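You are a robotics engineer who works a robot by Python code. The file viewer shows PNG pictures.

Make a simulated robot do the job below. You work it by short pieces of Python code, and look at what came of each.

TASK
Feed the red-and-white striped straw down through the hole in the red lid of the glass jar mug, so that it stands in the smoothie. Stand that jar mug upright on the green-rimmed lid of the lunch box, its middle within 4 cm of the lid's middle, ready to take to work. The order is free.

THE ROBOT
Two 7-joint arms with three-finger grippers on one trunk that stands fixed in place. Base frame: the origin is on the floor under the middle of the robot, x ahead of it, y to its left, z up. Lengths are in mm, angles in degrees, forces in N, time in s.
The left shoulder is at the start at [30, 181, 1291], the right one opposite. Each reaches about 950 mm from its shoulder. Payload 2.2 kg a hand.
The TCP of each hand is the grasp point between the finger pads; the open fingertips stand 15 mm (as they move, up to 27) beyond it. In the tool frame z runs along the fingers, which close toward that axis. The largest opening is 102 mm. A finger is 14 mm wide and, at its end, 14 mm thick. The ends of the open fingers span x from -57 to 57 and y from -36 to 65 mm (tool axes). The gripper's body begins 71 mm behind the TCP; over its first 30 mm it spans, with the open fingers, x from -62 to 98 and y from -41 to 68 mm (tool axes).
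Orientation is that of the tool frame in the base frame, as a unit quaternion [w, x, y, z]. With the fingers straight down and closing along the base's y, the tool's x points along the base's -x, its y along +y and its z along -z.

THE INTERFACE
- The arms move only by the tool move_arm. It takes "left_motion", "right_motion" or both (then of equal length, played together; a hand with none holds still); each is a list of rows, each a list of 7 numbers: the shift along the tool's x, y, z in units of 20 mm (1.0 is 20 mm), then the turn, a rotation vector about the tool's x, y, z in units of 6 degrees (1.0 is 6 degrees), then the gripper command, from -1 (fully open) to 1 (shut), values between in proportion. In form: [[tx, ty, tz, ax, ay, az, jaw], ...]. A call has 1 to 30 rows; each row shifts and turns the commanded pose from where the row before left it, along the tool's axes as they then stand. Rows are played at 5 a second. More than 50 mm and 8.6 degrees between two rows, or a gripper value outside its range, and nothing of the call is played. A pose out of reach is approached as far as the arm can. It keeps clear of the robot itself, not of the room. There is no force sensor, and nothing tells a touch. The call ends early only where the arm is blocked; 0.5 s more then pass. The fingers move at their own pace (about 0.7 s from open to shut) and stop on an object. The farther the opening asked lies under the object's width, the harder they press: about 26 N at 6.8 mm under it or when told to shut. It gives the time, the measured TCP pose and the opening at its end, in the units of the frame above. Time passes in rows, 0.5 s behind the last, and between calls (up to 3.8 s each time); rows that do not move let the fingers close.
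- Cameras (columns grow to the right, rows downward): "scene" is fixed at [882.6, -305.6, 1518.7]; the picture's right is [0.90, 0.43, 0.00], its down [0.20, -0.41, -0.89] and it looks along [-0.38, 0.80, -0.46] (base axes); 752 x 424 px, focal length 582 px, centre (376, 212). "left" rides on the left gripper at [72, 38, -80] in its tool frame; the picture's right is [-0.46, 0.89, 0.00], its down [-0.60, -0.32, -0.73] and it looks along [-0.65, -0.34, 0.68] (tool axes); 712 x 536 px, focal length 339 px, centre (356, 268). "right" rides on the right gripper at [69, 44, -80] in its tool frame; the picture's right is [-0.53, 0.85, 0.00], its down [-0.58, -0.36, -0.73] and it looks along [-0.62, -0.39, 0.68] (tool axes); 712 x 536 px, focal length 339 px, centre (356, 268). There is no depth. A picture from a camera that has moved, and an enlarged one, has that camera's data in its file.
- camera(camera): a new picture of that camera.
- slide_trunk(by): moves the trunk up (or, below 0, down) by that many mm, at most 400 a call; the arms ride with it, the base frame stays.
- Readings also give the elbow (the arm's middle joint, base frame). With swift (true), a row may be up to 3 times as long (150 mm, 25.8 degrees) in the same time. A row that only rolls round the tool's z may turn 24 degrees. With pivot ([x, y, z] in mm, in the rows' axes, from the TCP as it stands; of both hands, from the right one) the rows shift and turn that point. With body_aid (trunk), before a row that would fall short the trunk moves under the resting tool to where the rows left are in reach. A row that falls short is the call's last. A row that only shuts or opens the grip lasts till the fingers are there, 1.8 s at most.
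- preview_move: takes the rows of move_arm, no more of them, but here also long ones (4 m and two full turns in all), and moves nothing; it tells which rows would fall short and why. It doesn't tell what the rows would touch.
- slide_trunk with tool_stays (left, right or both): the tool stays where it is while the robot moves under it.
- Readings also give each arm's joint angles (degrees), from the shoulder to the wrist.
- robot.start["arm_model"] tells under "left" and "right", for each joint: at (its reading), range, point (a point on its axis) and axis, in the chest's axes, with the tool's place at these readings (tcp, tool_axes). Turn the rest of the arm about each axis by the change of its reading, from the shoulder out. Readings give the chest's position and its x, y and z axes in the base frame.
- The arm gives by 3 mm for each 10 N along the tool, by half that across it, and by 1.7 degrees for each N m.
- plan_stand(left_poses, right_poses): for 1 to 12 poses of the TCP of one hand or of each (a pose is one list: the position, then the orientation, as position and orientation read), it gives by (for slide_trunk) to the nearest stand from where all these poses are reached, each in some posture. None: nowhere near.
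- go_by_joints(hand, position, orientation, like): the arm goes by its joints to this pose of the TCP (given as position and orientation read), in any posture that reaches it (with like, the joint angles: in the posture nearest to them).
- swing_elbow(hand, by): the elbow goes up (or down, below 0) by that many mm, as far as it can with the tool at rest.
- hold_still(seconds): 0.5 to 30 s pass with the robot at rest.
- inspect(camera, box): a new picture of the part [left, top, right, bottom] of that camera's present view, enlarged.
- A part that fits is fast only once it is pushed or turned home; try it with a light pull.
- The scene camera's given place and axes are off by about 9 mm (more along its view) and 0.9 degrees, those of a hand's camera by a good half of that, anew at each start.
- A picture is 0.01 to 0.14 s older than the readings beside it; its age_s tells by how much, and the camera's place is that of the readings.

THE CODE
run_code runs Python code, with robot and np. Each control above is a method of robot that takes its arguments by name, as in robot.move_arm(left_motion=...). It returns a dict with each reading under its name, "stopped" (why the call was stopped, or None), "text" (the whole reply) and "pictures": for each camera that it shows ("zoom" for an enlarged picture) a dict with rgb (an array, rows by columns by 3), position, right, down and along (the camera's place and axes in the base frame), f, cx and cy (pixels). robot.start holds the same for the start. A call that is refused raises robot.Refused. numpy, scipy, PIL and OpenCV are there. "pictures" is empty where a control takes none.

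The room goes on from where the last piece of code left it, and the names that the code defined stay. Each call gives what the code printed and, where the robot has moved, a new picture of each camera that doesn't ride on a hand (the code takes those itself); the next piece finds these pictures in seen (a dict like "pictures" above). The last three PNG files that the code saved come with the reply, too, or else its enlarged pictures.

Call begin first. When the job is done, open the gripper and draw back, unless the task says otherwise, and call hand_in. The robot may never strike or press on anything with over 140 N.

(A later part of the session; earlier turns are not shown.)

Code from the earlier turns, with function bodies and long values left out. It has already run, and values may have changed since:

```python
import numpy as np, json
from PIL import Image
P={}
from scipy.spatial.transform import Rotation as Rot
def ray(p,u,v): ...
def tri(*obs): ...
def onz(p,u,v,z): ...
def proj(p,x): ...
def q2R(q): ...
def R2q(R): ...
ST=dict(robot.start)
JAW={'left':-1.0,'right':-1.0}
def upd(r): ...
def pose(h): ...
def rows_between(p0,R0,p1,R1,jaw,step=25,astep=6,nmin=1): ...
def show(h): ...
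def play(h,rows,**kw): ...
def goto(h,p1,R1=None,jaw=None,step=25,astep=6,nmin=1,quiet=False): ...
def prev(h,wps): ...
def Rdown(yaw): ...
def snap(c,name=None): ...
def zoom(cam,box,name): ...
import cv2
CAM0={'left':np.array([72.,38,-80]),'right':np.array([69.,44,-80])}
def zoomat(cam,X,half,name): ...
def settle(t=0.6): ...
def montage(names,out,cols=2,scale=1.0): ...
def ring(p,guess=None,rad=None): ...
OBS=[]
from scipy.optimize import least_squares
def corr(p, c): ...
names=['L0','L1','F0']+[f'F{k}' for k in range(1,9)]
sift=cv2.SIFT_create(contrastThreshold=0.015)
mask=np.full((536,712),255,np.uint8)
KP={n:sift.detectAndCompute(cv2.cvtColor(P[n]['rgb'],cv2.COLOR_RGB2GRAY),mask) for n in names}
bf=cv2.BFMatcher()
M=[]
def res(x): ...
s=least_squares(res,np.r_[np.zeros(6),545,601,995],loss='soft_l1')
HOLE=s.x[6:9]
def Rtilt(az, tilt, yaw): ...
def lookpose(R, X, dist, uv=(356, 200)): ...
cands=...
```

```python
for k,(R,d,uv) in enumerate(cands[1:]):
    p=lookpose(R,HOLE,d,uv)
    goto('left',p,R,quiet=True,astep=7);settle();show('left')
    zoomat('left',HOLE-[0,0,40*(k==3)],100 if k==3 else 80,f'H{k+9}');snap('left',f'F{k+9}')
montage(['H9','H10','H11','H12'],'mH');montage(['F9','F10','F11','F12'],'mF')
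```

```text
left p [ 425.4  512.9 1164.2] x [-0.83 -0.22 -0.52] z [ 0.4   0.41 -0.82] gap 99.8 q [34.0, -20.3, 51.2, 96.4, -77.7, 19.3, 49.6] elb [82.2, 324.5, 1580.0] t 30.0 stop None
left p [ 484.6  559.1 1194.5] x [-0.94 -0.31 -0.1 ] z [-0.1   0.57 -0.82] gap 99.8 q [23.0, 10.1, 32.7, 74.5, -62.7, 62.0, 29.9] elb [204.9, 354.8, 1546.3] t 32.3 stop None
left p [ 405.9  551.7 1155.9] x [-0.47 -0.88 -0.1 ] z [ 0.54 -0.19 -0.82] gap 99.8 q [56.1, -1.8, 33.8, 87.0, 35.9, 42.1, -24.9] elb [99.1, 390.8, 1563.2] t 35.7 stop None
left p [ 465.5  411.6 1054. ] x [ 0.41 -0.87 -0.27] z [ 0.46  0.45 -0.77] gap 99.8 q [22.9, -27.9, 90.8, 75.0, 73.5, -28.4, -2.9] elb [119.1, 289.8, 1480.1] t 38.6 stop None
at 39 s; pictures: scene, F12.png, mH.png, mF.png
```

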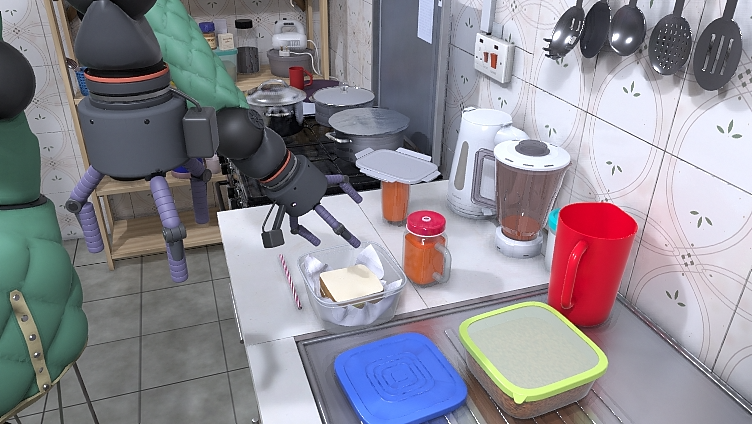

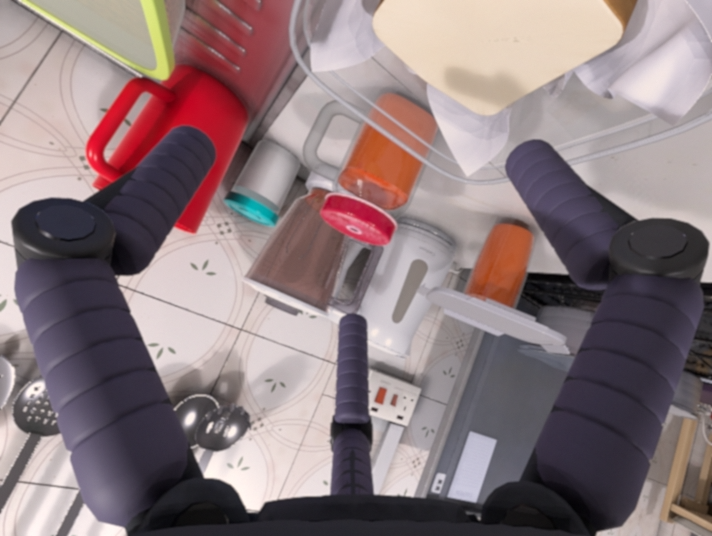

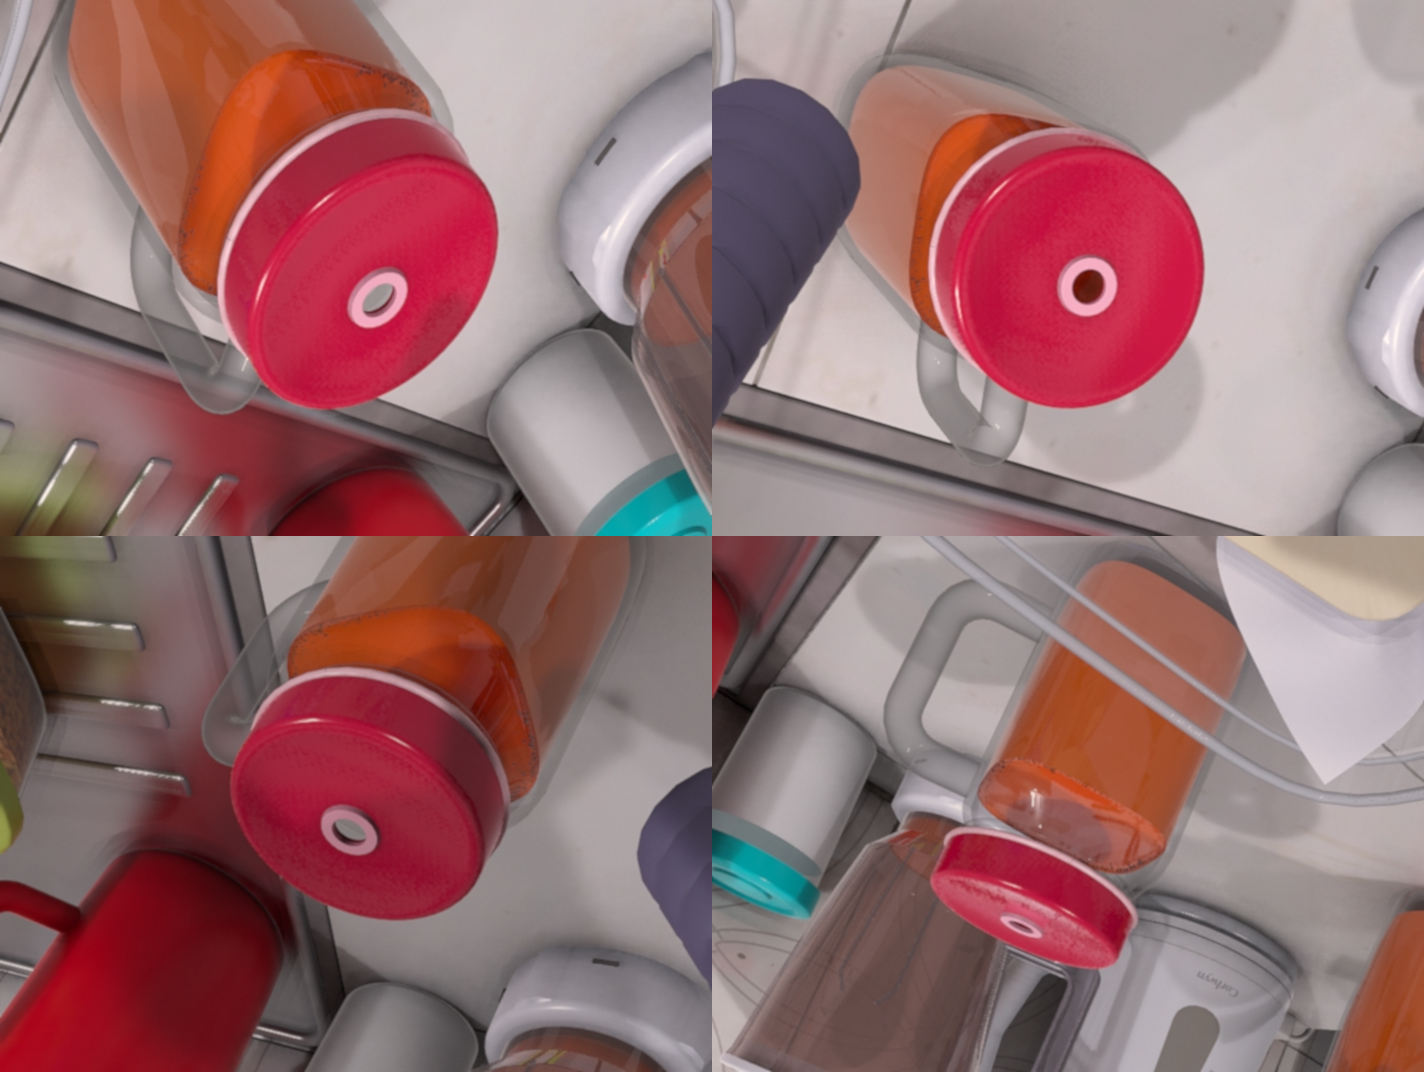

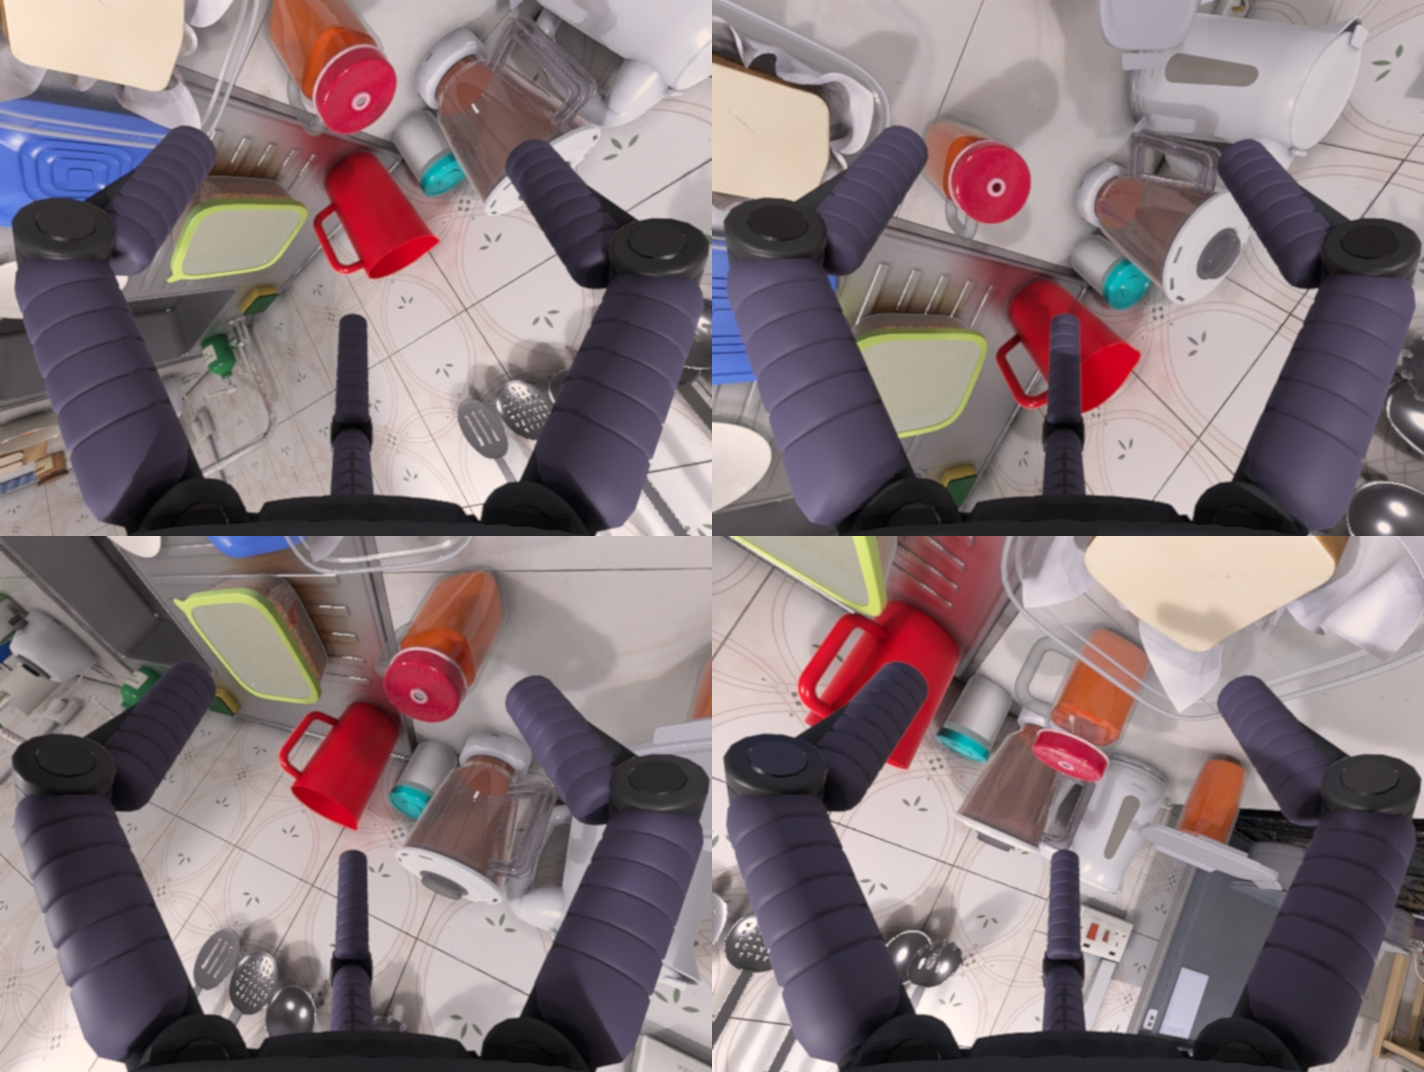

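```python
for k in range(9,12):
    p=P[f'H{k}'];e=ring(p,proj(p,HOLE),120);print(k,e)
    if e:OBS.append((p,e[0][0]+.5,e[0][1]+.5))
OBS.append((P['H12'],1020-712,924-536))
names=['L0','L1','F0']+[f'F{k}' for k in range(1,13)]
KP={n:sift.detectAndCompute(cv2.cvtColor(P[n]['rgb'],cv2.COLOR_RGB2GRAY),mask) for n in names}
M=[]
for i,a in enumerate(names):
    for b in names[i+1:]:
        mm=[]
        for m,n in bf.knnMatch(KP[a][1],KP[b][1],k=2):
            if m.distance<0.7*n.distance:
                ua=np.array(KP[a][0][m.queryIdx].pt)+.25;ub=np.array(KP[b][0][m.trainIdx].pt)+.25
                x,e=tri((P[a],*ua),(P[b],*ub))
                dist=(x-P[a]['position'])@P[a]['along']
                if dist>120 and e.max()/dist<0.012: mm.append((a,b,ua,ub))
        M+=mm[::max(1,len(mm)//15)]
print(len(M))
s=least_squares(res,np.r_[np.zeros(6),545,601,995],loss='soft_l1')
print(s.x,np.median(np.abs(s.fun[:len(M)]))*.7,s.fun[len(M):]*0.3)
print(np.sqrt(np.diag(np.linalg.inv(s.jac.T@s.jac))))
CL=s.x[:6];HOLE=s.x[6:9]
def C(n): return corr(P[n] if isinstance(n,str) else n,CL)
print('tile joint',tri((C('H1'),173,250),(C('H8'),43,145),(C('H10'),756-712,385),(C('H3'),1,607-536)))
goto('left',[480,450,1180],Rtilt(20,15,20),astep=7)
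```

```text
9 ((377.3479309082031, 297.49749755859375), (50.248695373535156, 70.21746063232422), 44.56755828857422)
10 ((374.91070556640625, 285.4183044433594), (60.51945877075195, 63.582088470458984), 33.13047409057617)
11 ((350.08197021484375, 293.86566162109375), (46.511383056640625, 65.28800964355469), 117.91798400878906)
1430
[  0.14   3.47   0.27   0.85  -0.34  -0.09 546.05 600.56 992.01] 0.43702133909122376 [-0.18  0.89  0.14 -0.62  0.78 -0.38 -0.36 -0.23 -0.31  0.21 -1.03 -0.17  0.05  0.24  0.6   0.59 -0.19 -0.12 -0.14 -1.36 -0.15 -0.01  0.37  0.42
  0.01  0.35  0.03  0.73 -0.29 -0.08]
[0.21 0.35 0.25 0.04 0.03 0.02 0.18 0.15 0.32]
tile joint (array([593.39, 511.96, 858.95]), array([0.84, 0.51, 1.07, 0.57]))
left p [ 480.2  450.3 1180.3] x [-0.91 -0.33 -0.26] z [ 0.24  0.09 -0.97] gap 99.8 q [26.4, 17.3, -6.3, 113.4, 152.3, -33.9, -168.9] elb [145.0, 358.1, 1604.6] t 42.1 stop None
at 42 s; pictures: scene
```

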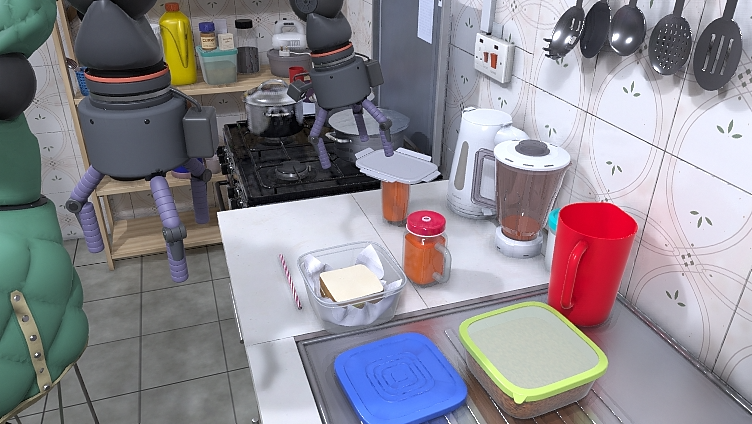

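```python
def greenpts(p):
    im=p['rgb'].astype(float)
    g=((im[...,1]>im[...,2]+45)&(im[...,1]>im[...,0]*0.98)&(im[...,1]>120)).astype(np.uint8)
    cs,h=cv2.findContours(g,cv2.RETR_CCOMP,cv2.CHAIN_APPROX_NONE)
    c=max([c for c,hh in zip(cs,h[0]) if hh[3]>=0],key=cv2.contourArea)
    return c[:,0,:]+.5
G={}
for n in ['L0','L1','F0','F7','F9','F11']:
    try:G[n]=greenpts(P[n])
    except Exception as e: print(n,e)
for z in [905,910,915,920,925,930]:
    out=[]
    for n,c in G.items():
        q=C(n);X=np.array([onz(q,u,v,z) for u,v in c])[:,:2].astype(np.float32)
        (cx,cy),(w,h),a=cv2.minAreaRect(X);out.append([cx,cy,w,h,a])
    out=np.array(out);print(z,out.mean(0),out.std(0))
# mug: overlay circles on the side view
def overlay(p,curves,name,col=(0,255,0),scale=1):
    im=p['rgb'].copy()
    if scale!=1: im=cv2.resize(im,None,fx=scale,fy=scale,interpolation=cv2.INTER_CUBIC)
    for cv in curves:
        uv=np.array([proj(p,x) for x in cv])*scale-.5
        cv2.polylines(im,[np.round(uv*16).astype(np.int32)],False,col,1,cv2.LINE_AA,4)
    if name:Image.fromarray(im).save(name+'.png')
    return im
def circ(c,r,z): return [[c[0]+r*np.cos(t),c[1]+r*np.sin(t),z] for t in np.linspace(0,2*np.pi,60)]
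def rsq(c,a,r,z,yaw):
    pts=[]
    for k in range(4):
        for t in np.linspace(0,90,8):
            th=np.radians(yaw+90*k+t);cc=np.radians(yaw+90*k+45)
            pts.append([c[0]+(a-r)*2**.5*np.cos(cc)+r*np.cos(th),c[1]+(a-r)*2**.5*np.sin(cc)+r*np.sin(th),z])
    return pts+pts[:1]
cur=[circ(HOLE,35,991),circ(HOLE,36,974),rsq(HOLE,37,18,955,-30),rsq(HOLE,37,18,865,-30)]
montage([overlay(C(n),cur,None) for n in ['H12','H10','H7','H11']],'mH')
```

```text
905 [815.83 415.37 172.4  172.7   50.04] [8.6  4.05 1.55 1.69 0.12]
910 [809.79 417.35 170.03 170.32  50.04] [6.59 2.93 1.13 1.3  0.12]
915 [803.74 419.34 167.65 167.94  50.04] [4.6  1.82 0.73 0.96 0.12]
920 [797.7  421.33 165.27 165.55  50.04] [2.64 0.8  0.4  0.71 0.12]
925 [791.66 423.31 162.89 163.17  50.04] [0.98 0.74 0.39 0.68 0.12]
930 [785.62 425.3  160.51 160.79  50.04] [1.76 1.75 0.72 0.9  0.12]
at 42 s; pictures: mH.png
```

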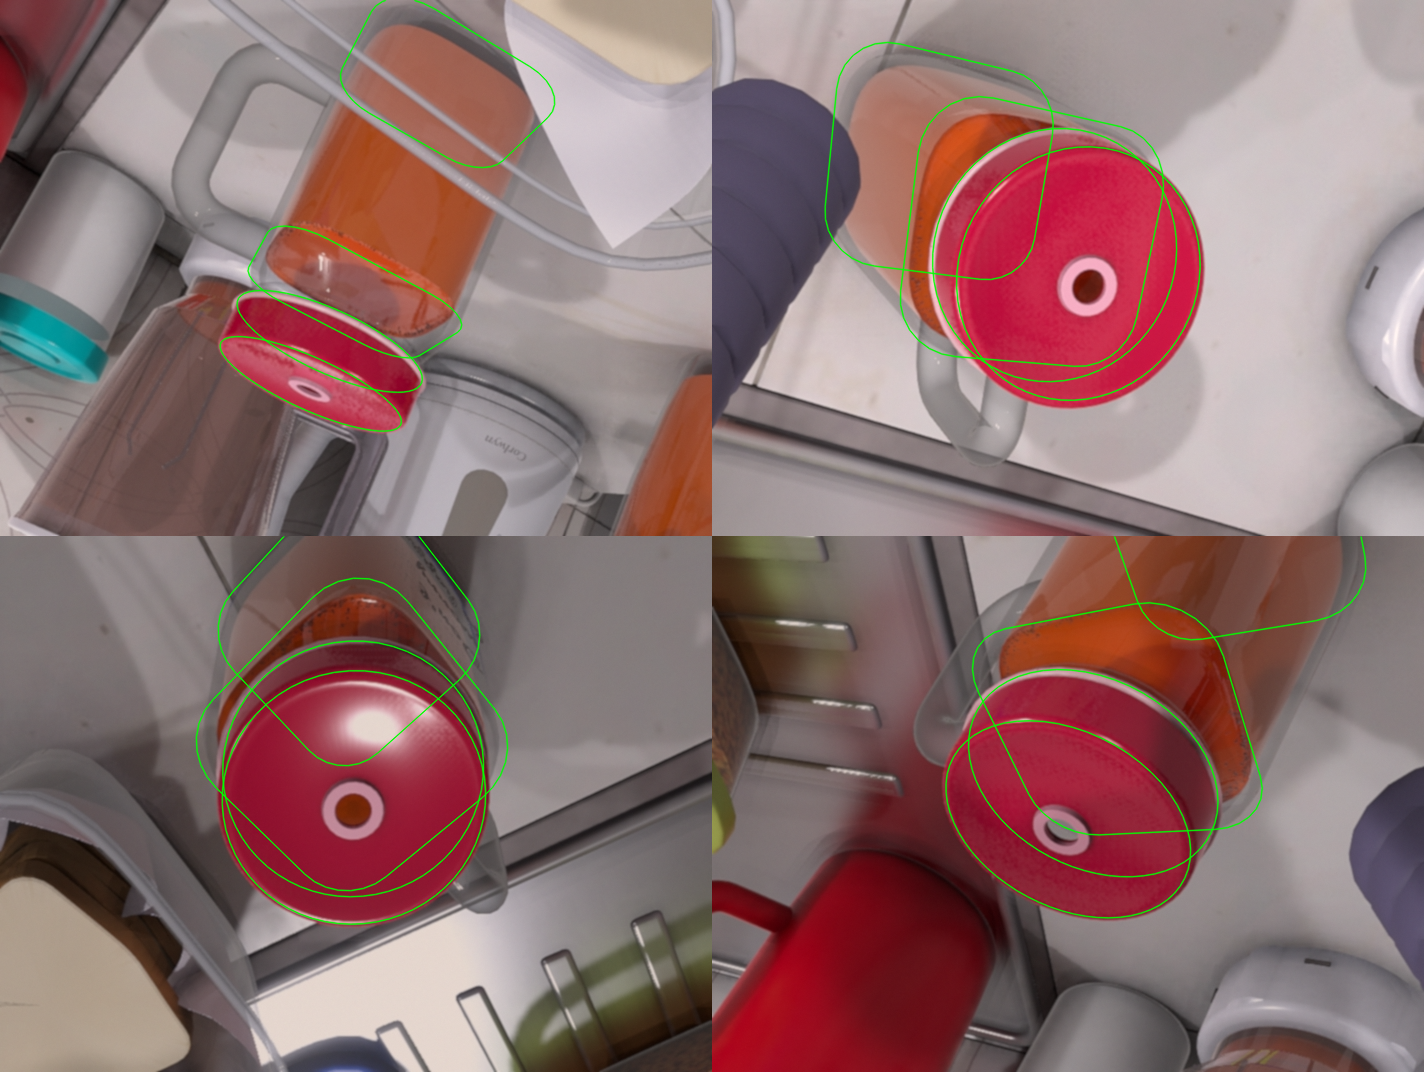

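```python
GL=np.array([790.5,423.7,926.])
r=upd(robot.go_by_joints(hand='left',position=[480,450,1220],orientation=R2q(Rtilt(18,20,48)),like=[26,0,25,95,-20,40,30]));show('left')
for t in [16,18,20,22,25]:
    R=Rtilt(18,t,48)
    print(t,robot.plan_stand(left_poses=[[790,424,1050,*R2q(R)],[790,424,1090,*R2q(R)],[546,600,985,*R2q(R)]])['text'])
    prev('left',[([790,424,1100],R),([790,424,1050],R)])
ims=[];ims2=[]
for j in [-1,-0.4,0.4,0.8,1]:
    upd(robot.move_arm(left_motion=[[0,0,0,0,0,0,j]]*3,right_motion=[[0,0,0,0,0,0,j]]*3))
    print(j,ST['left_finger_gap'],ST['right_finger_gap'])
    p=snap('left',f'J{j}');p['gap']=ST['left_finger_gap'];ims.append(p['rgb'])
    ims2.append(zoom('scene',[20,130,260,310],f'SJ{j}')['rgb'][:,90:660])
upd(robot.move_arm(left_motion=[[0,0,0,0,0,0,-1]]*3,right_motion=[[0,0,0,0,0,0,-1]]*3))
montage(ims[1:],'mF');montage(ims2,'mH',cols=3)
```

```text
left p [ 480.3  450.7 1220. ] x [-0.62 -0.73 -0.29] z [ 0.33  0.1  -0.94] gap 99.8 q [25.7, -4.4, 25.8, 96.3, -24.0, 35.4, 35.3] elb [111.5, 337.4, 1607.0] t 47.5 stop None
16 by: None
left hand would fall short: row 4, 5 (row 4: the arm is stretched; short by 8.0 mm and 0.0 degrees; no clear posture reaches the last pose from here; it does with the tool turned by [22.0, -20.0, 4.0] degrees about the base axes; with body_aid the robot looks for a place from which the rows are in reach)
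18 by: None
every row is in reach
20 by: None
every row is in reach
22 by: None
every row is in reach
25 by: None
every row is in reach
-1 99.8 99.8
-0.4 68.5 68.6
0.4 29.2 28.7
0.8 7.8 7.4
1 0.1 0.0
at 56 s; pictures: scene, SJ1.png, mF.png, mH.png
```

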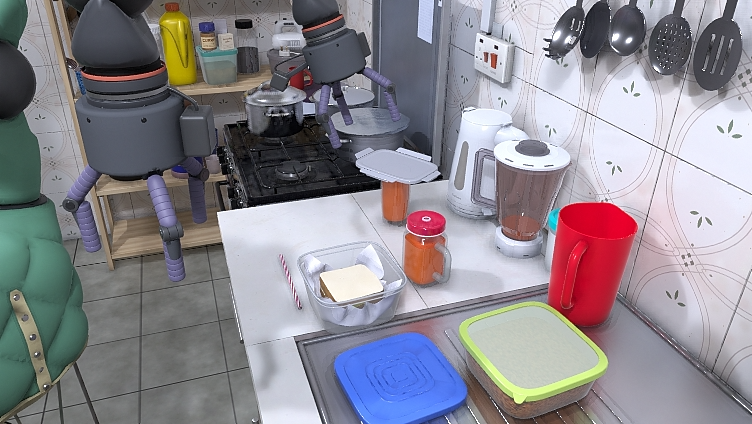

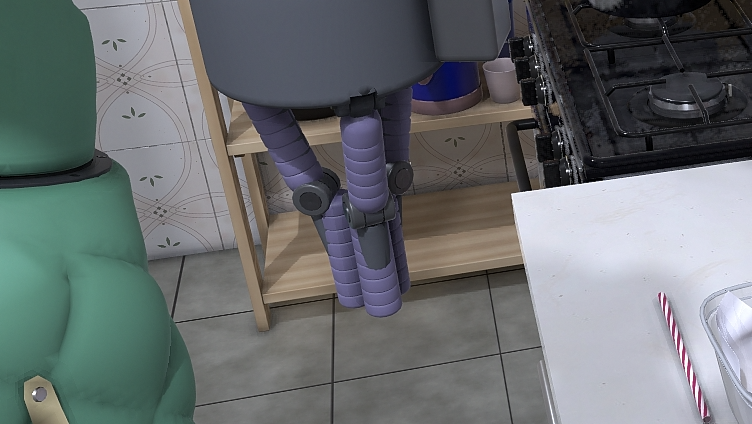

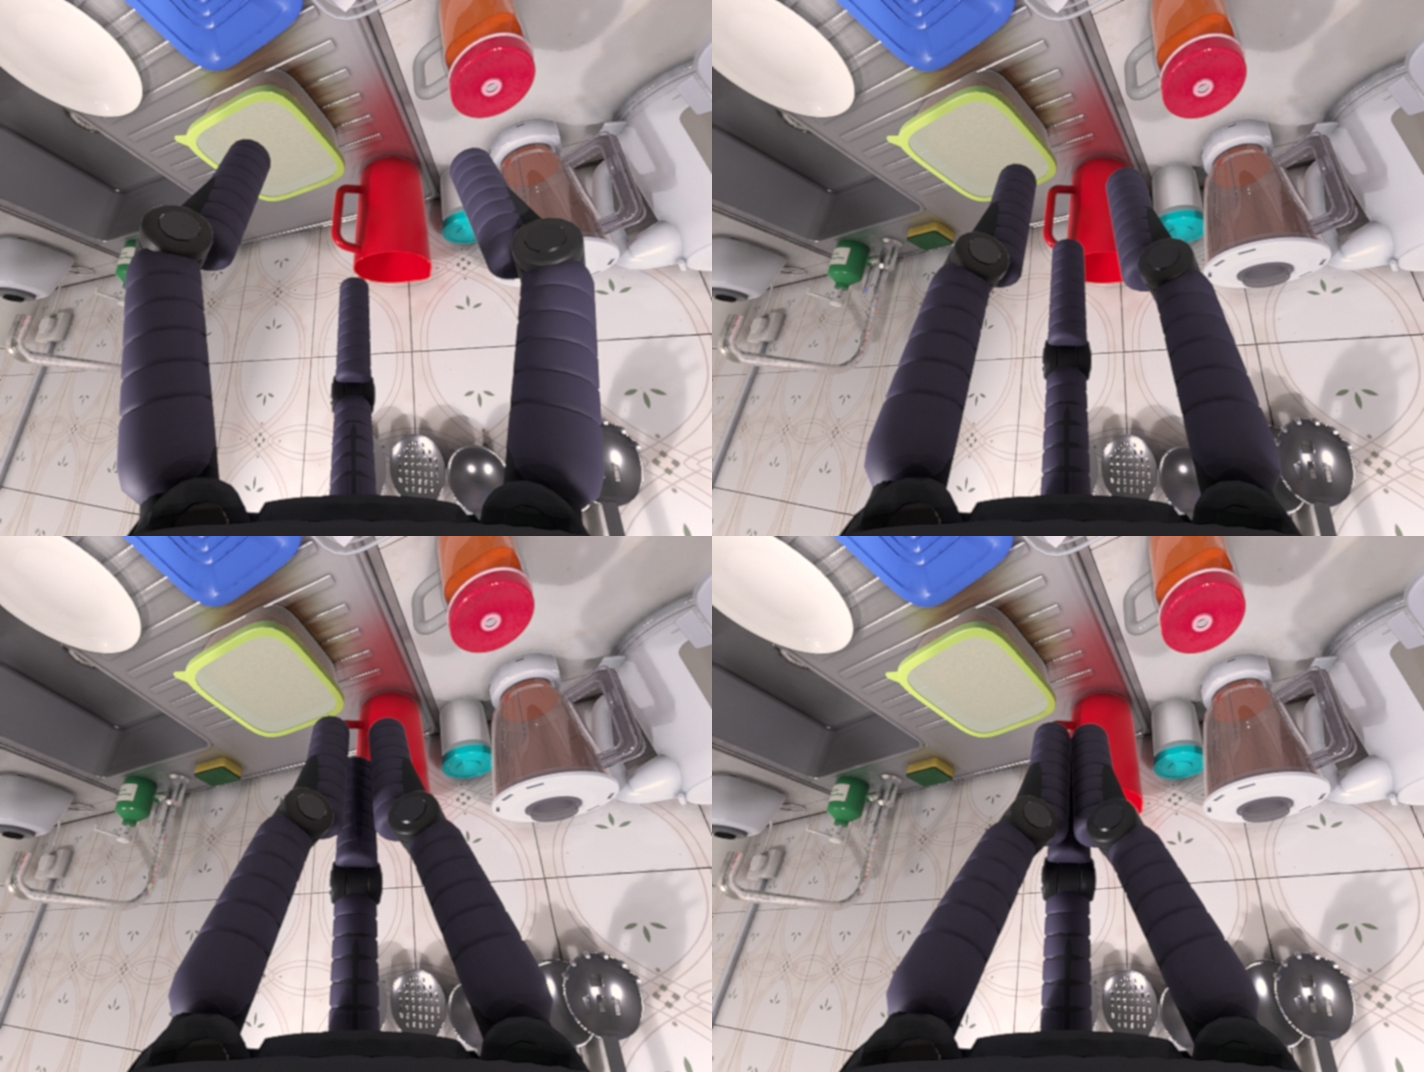

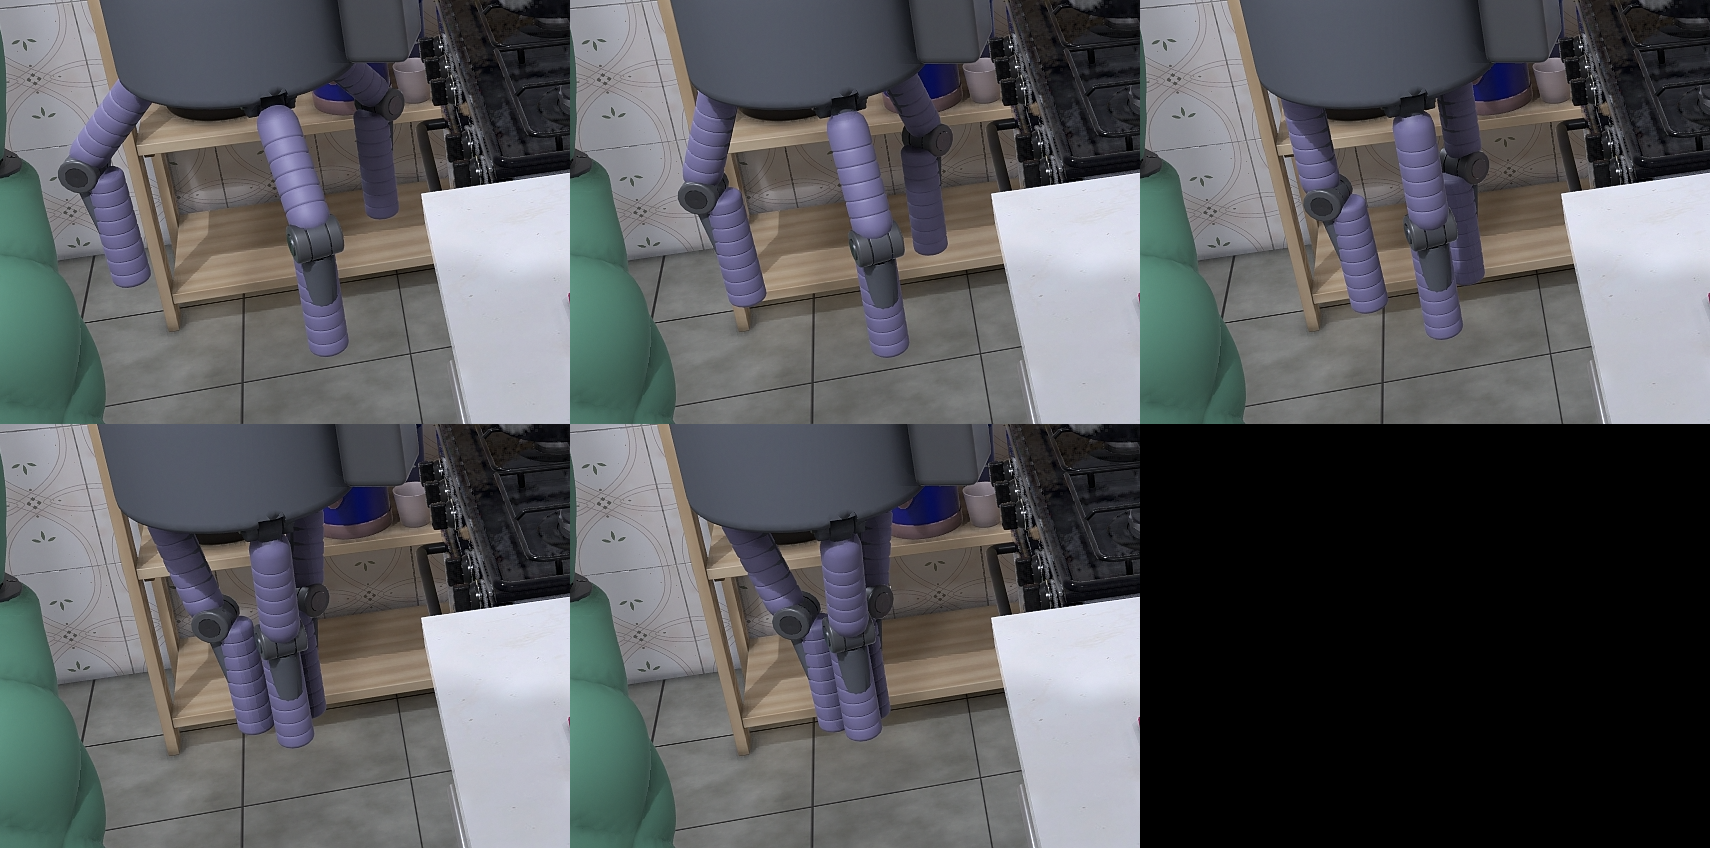

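```python
def totool(p):
    q=C(p);t,R=p['tcp'];q=dict(q)
    q['position']=R.T@(q['position']-t)
    for k in('right','down','along'):q[k]=R.T@q[k]
    return q
for n,v in [('J-1',315),('J-0.4',279),('J0.4',240),('J0.8',221)]:
    q=totool(P[n]);g=P[n]['gap'];o,d=ray(q,354,v);e=np.array([-.866,-.5,0])
    t=(g/2-o@e)/(d@e);print(n,g,o+t*d,o)
def fingers(g,s,L=45):
    cur=[]
    for a in (90,210,330):
        c=(g/2+7)*np.array([np.cos(np.radians(a)),np.sin(np.radians(a))])
        cur+= [circ(c,7,s),circ(c,7,s-L)]
    return cur
montage([overlay(totool(P[n]),fingers(P[n]['gap'],s),None) for n,s in [('J-1',15),('J-0.4',24),('J0.4',27),('J0.8',25)]],'mF')
```

```text
J-1 99.8 [-43.51 -24.43  11.88] [ 70.62  37.33 -82.42]
J-0.4 68.5 [-29.71 -17.04  20.57] [ 70.57  37.26 -82.51]
J0.4 29.2 [-12.33  -7.84  23.28] [ 69.81  36.74 -82.92]
J0.8 7.8 [-2.84 -2.87 22.53] [ 70.06  37.23 -82.51]
at 56 s; pictures: mF.png
```

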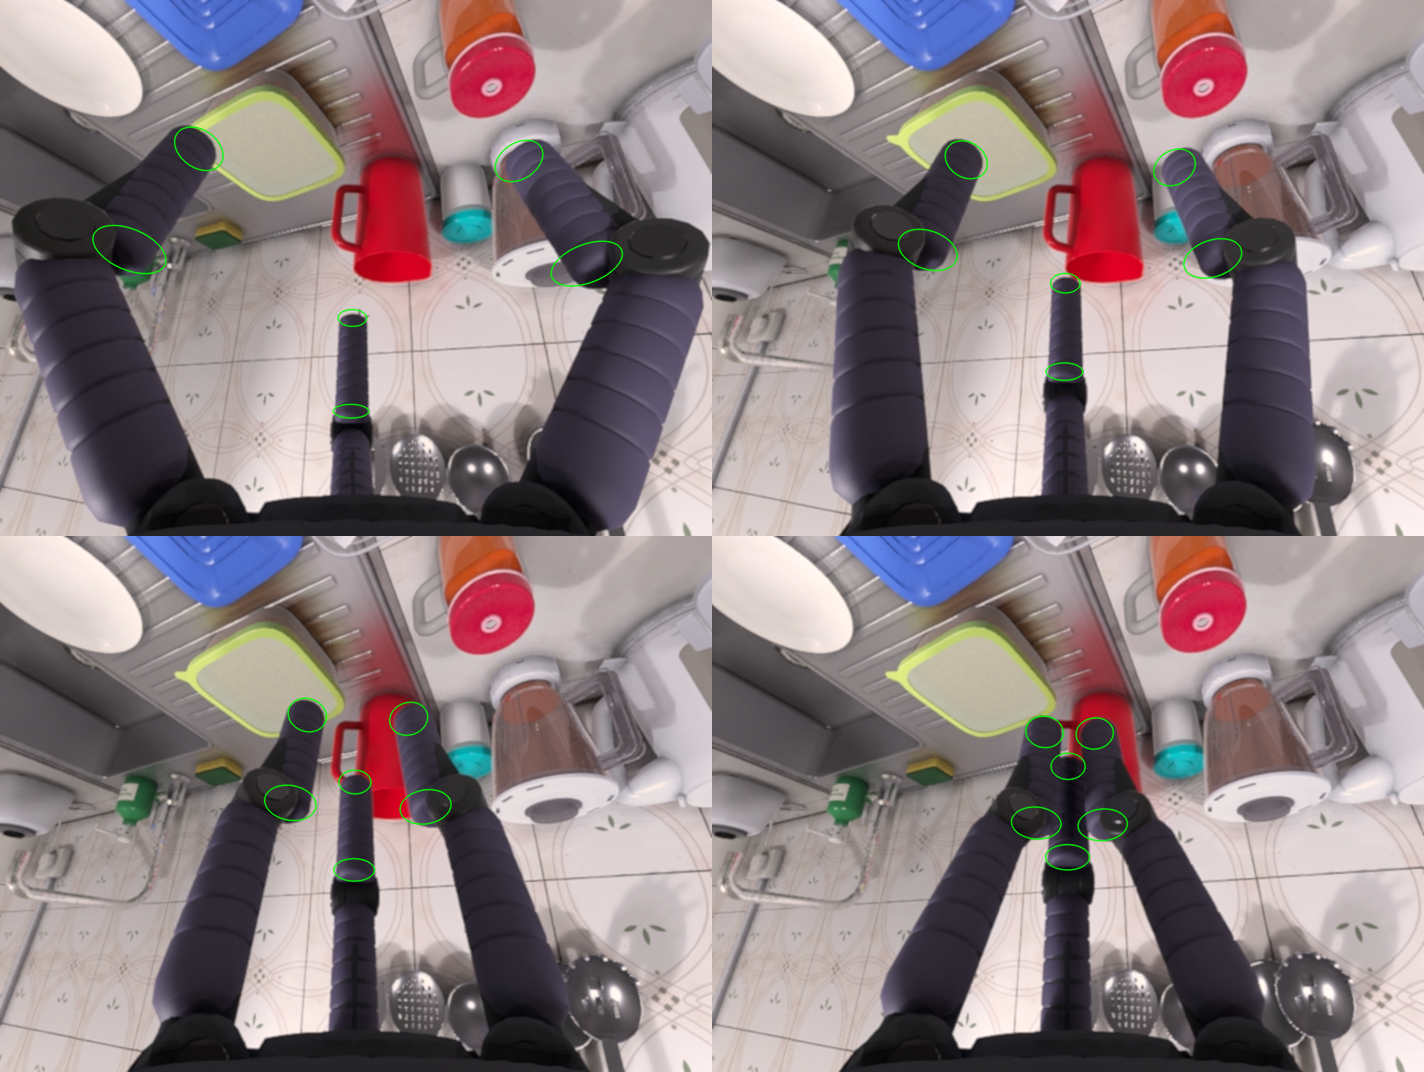

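```python
RM=Rtilt(18,19,48);uM=np.array([np.cos(np.radians(18)),np.sin(np.radians(18)),0])
PG=np.array([HOLE[0],HOLE[1],989.])-3.4*uM
print(PG)
print('jug handle',tri((C('F0'),432,255),(C('L1'),502,275),(C('F9'),327,245)))
prev('left',[(PG-100*RM[:,2],RM),(PG,RM),(PG+[0,0,110],RM),(GL+[-8,-3,170],RM),(GL+[-8,-3,128],RM)])
goto('left',PG-110*RM[:,2]+[0,0,30],RM,jaw=-1)
goto('left',PG-50*RM[:,2],RM,step=15);settle()
goto('left',PG-50*RM[:,2],RM);settle();show('left')
p=snap('left')
overlay(C(p),[circ(HOLE,35,991),circ(HOLE,36,974),circ(HOLE,5,992)],'a')
z=zoomat('scene',HOLE,70,'b')
```

```text
[542.81 599.51 989.  ]
jug handle (array([826.34, 536.34, 972.55]), array([0.97, 3.41, 3.35]))
every row is in reach
left p [ 508.2  588.8 1123.7] x [-0.62 -0.73 -0.28] z [ 0.31  0.1  -0.94] gap 100.1 q [40.3, 17.2, 21.8, 77.8, -12.1, 32.9, 12.6] elb [181.8, 407.6, 1529.4] t 57.9 stop None
left p [ 527.5  594.5 1036.4] x [-0.62 -0.73 -0.28] z [ 0.3   0.11 -0.95] gap 100.1 q [41.6, 27.2, 23.8, 72.0, -14.6, 26.6, 14.8] elb [220.7, 428.7, 1476.6] t 59.5 stop None
left p [ 527.6  595.  1036.2] x [-0.63 -0.73 -0.28] z [ 0.31  0.1  -0.95] gap 100.1 q [41.9, 27.5, 23.5, 71.8, -12.9, 26.9, 12.6] elb [218.2, 426.8, 1472.3] t 60.8 stop None
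left p [ 527.7  595.  1036.3] x [-0.63 -0.73 -0.28] z [ 0.31  0.1  -0.94] gap 100.1 q [41.9, 27.5, 23.5, 71.8, -12.8, 26.9, 12.6] elb [218.2, 426.8, 1472.3] t 61.4 stop None
at 61 s; pictures: scene, a.png, b.png
```

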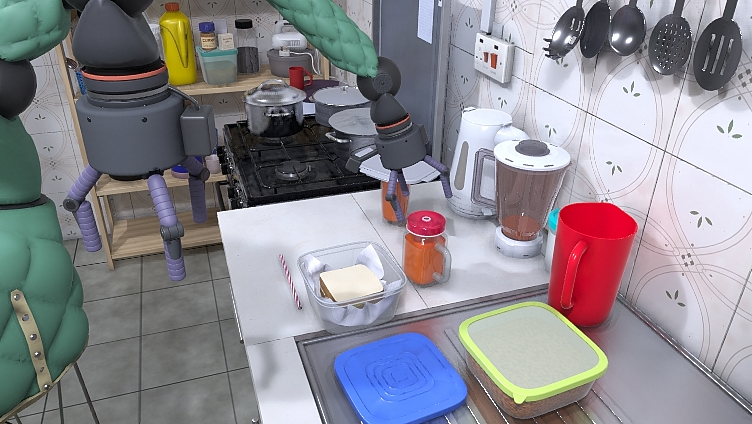

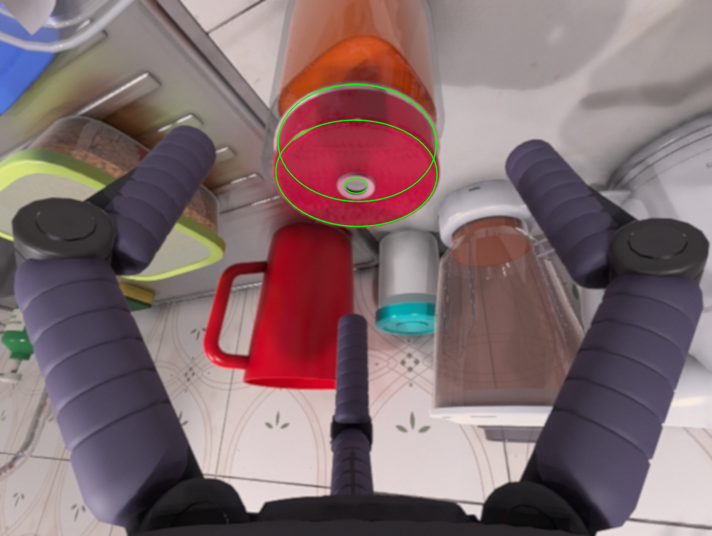

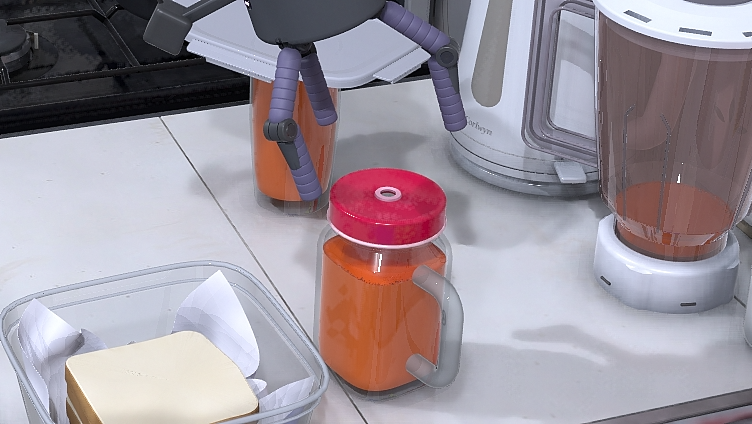

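```python
def jawfor(g): return float(np.clip(1-2*(g+2.5)/102.5,-1,1))
def grip(h,js):
    r=upd(robot.move_arm(**{h+'_motion':[[0,0,0,0,0,0,float(j)] for j in js]}));JAW[h]=float(js[-1]);show(h)
goto('left',PG,RM,step=10);settle()
goto('left',PG,RM)
grip('left',[jawfor(82)])
z=zoomat('scene',HOLE,50,'a')
grip('left',[jawfor(76),jawfor(72),jawfor(68),jawfor(62),jawfor(50),1,1])
z=zoomat('scene',HOLE,50,'b')
p=snap('left','G0')
overlay(C(p),[circ(HOLE,35,991),circ(HOLE,36,974),circ(HOLE,5,992)],'c')
montage(['a','b'],'mH')
```

```text
left p [541.9 599.5 987.1] x [-0.63 -0.73 -0.28] z [ 0.3   0.1  -0.95] gap 100.1 q [42.2, 34.8, 23.4, 66.4, -14.2, 25.2, 13.6] elb [239.6, 435.6, 1431.5] t 62.9 stop None
left p [542.2 598.3 989.6] x [-0.62 -0.73 -0.28] z [ 0.31  0.1  -0.94] gap 100.1 q [42.2, 34.4, 23.6, 66.7, -14.4, 24.8, 14.3] elb [240.5, 436.8, 1435.0] t 64.0 stop None
left p [542.3 598.  989.9] x [-0.62 -0.73 -0.28] z [ 0.31  0.1  -0.94] gap 82.0 q [42.1, 34.5, 23.5, 66.6, -14.4, 24.9, 14.4] elb [240.5, 436.8, 1435.0] t 64.8 stop None
left p [542.8 598.9 991.3] x [-0.62 -0.74 -0.27] z [ 0.3   0.1  -0.95] gap 71.4 q [42.0, 34.7, 23.1, 66.2, -14.1, 26.1, 14.4] elb [242.3, 437.5, 1434.5] t 67.7 stop None
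at 68 s; pictures: scene, G0.png, c.png, mH.png
```

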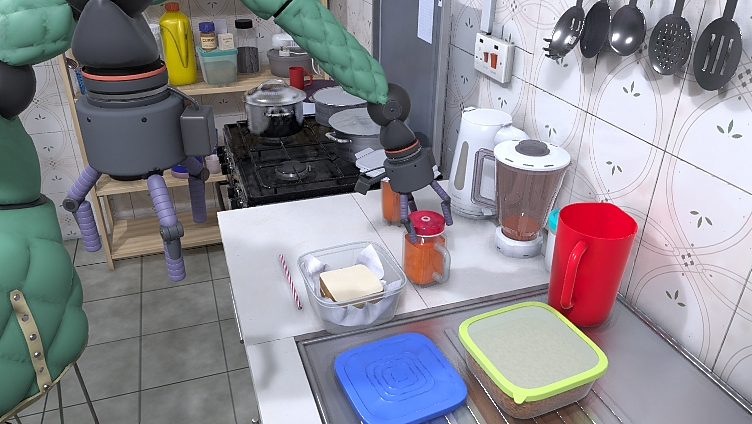

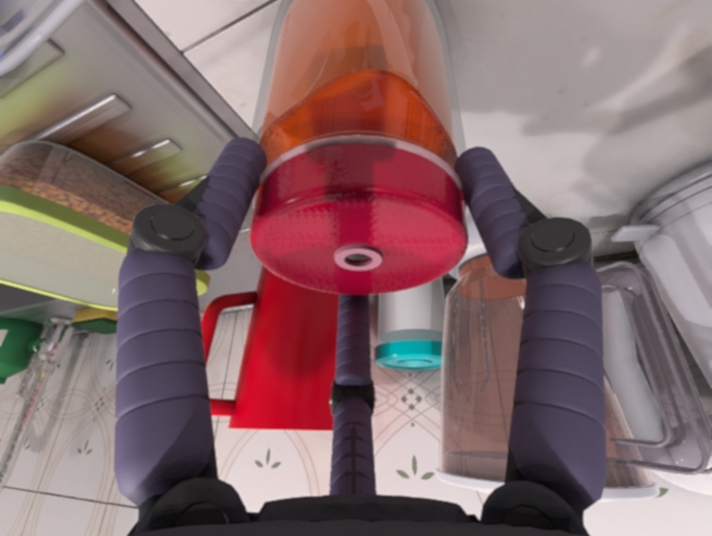

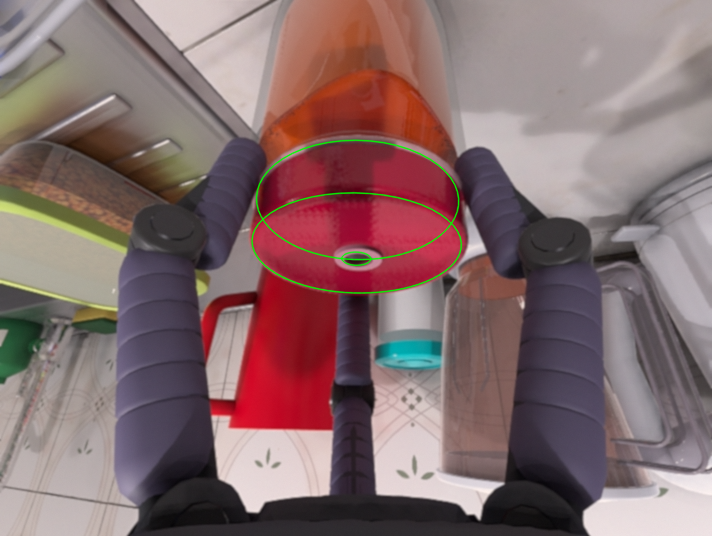

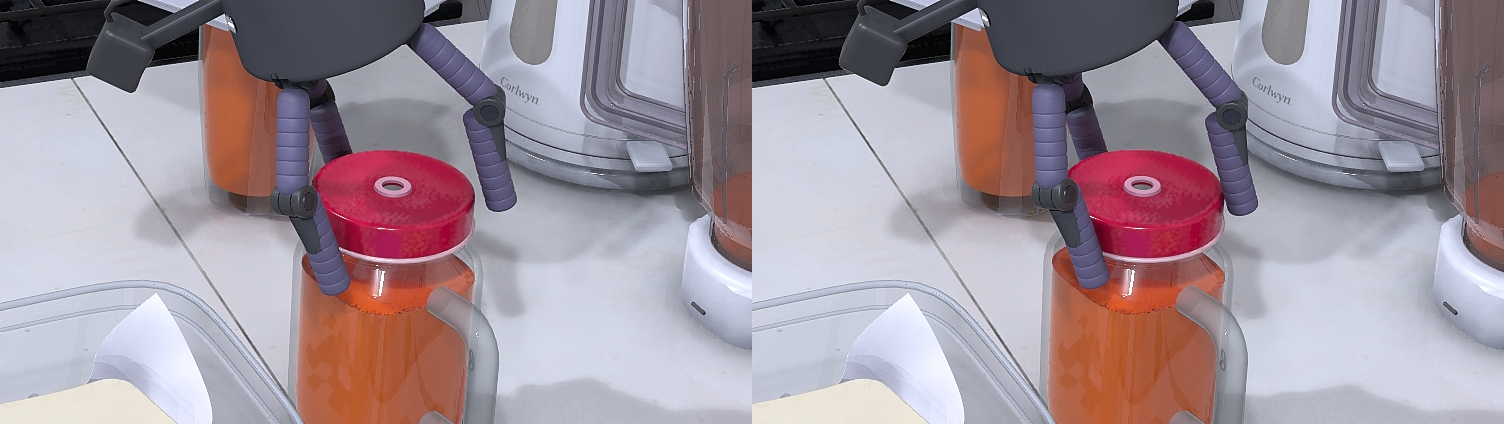

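```python
PGm,RGm=pose('left')
goto('left',PGm+[0,0,15],RGm,step=3);settle(1.0);show('left')
p=snap('left','G1')
z=zoomat('scene',HOLE-[0,0,50],55,'b')
d=np.abs(P['G1']['rgb'].astype(int)-P['G0']['rgb']).astype(np.uint8)
montage(['G1',d],'mH')
```

```text
left p [ 541.4  600.7 1011.2] x [-0.62 -0.73 -0.29] z [ 0.32  0.11 -0.94] gap 39.0 q [41.8, 32.5, 23.0, 67.4, -13.6, 26.1, 13.8] elb [234.5, 432.0, 1445.2] t 71.0 stop None
left p [ 543.   601.1 1012. ] x [-0.62 -0.73 -0.29] z [ 0.31  0.1  -0.94] gap 39.0 q [41.8, 32.7, 22.9, 67.2, -13.8, 26.5, 13.9] elb [236.9, 432.4, 1446.9] t 72.0 stop None
at 72 s; pictures: scene, G1.png, b.png, mH.png
```

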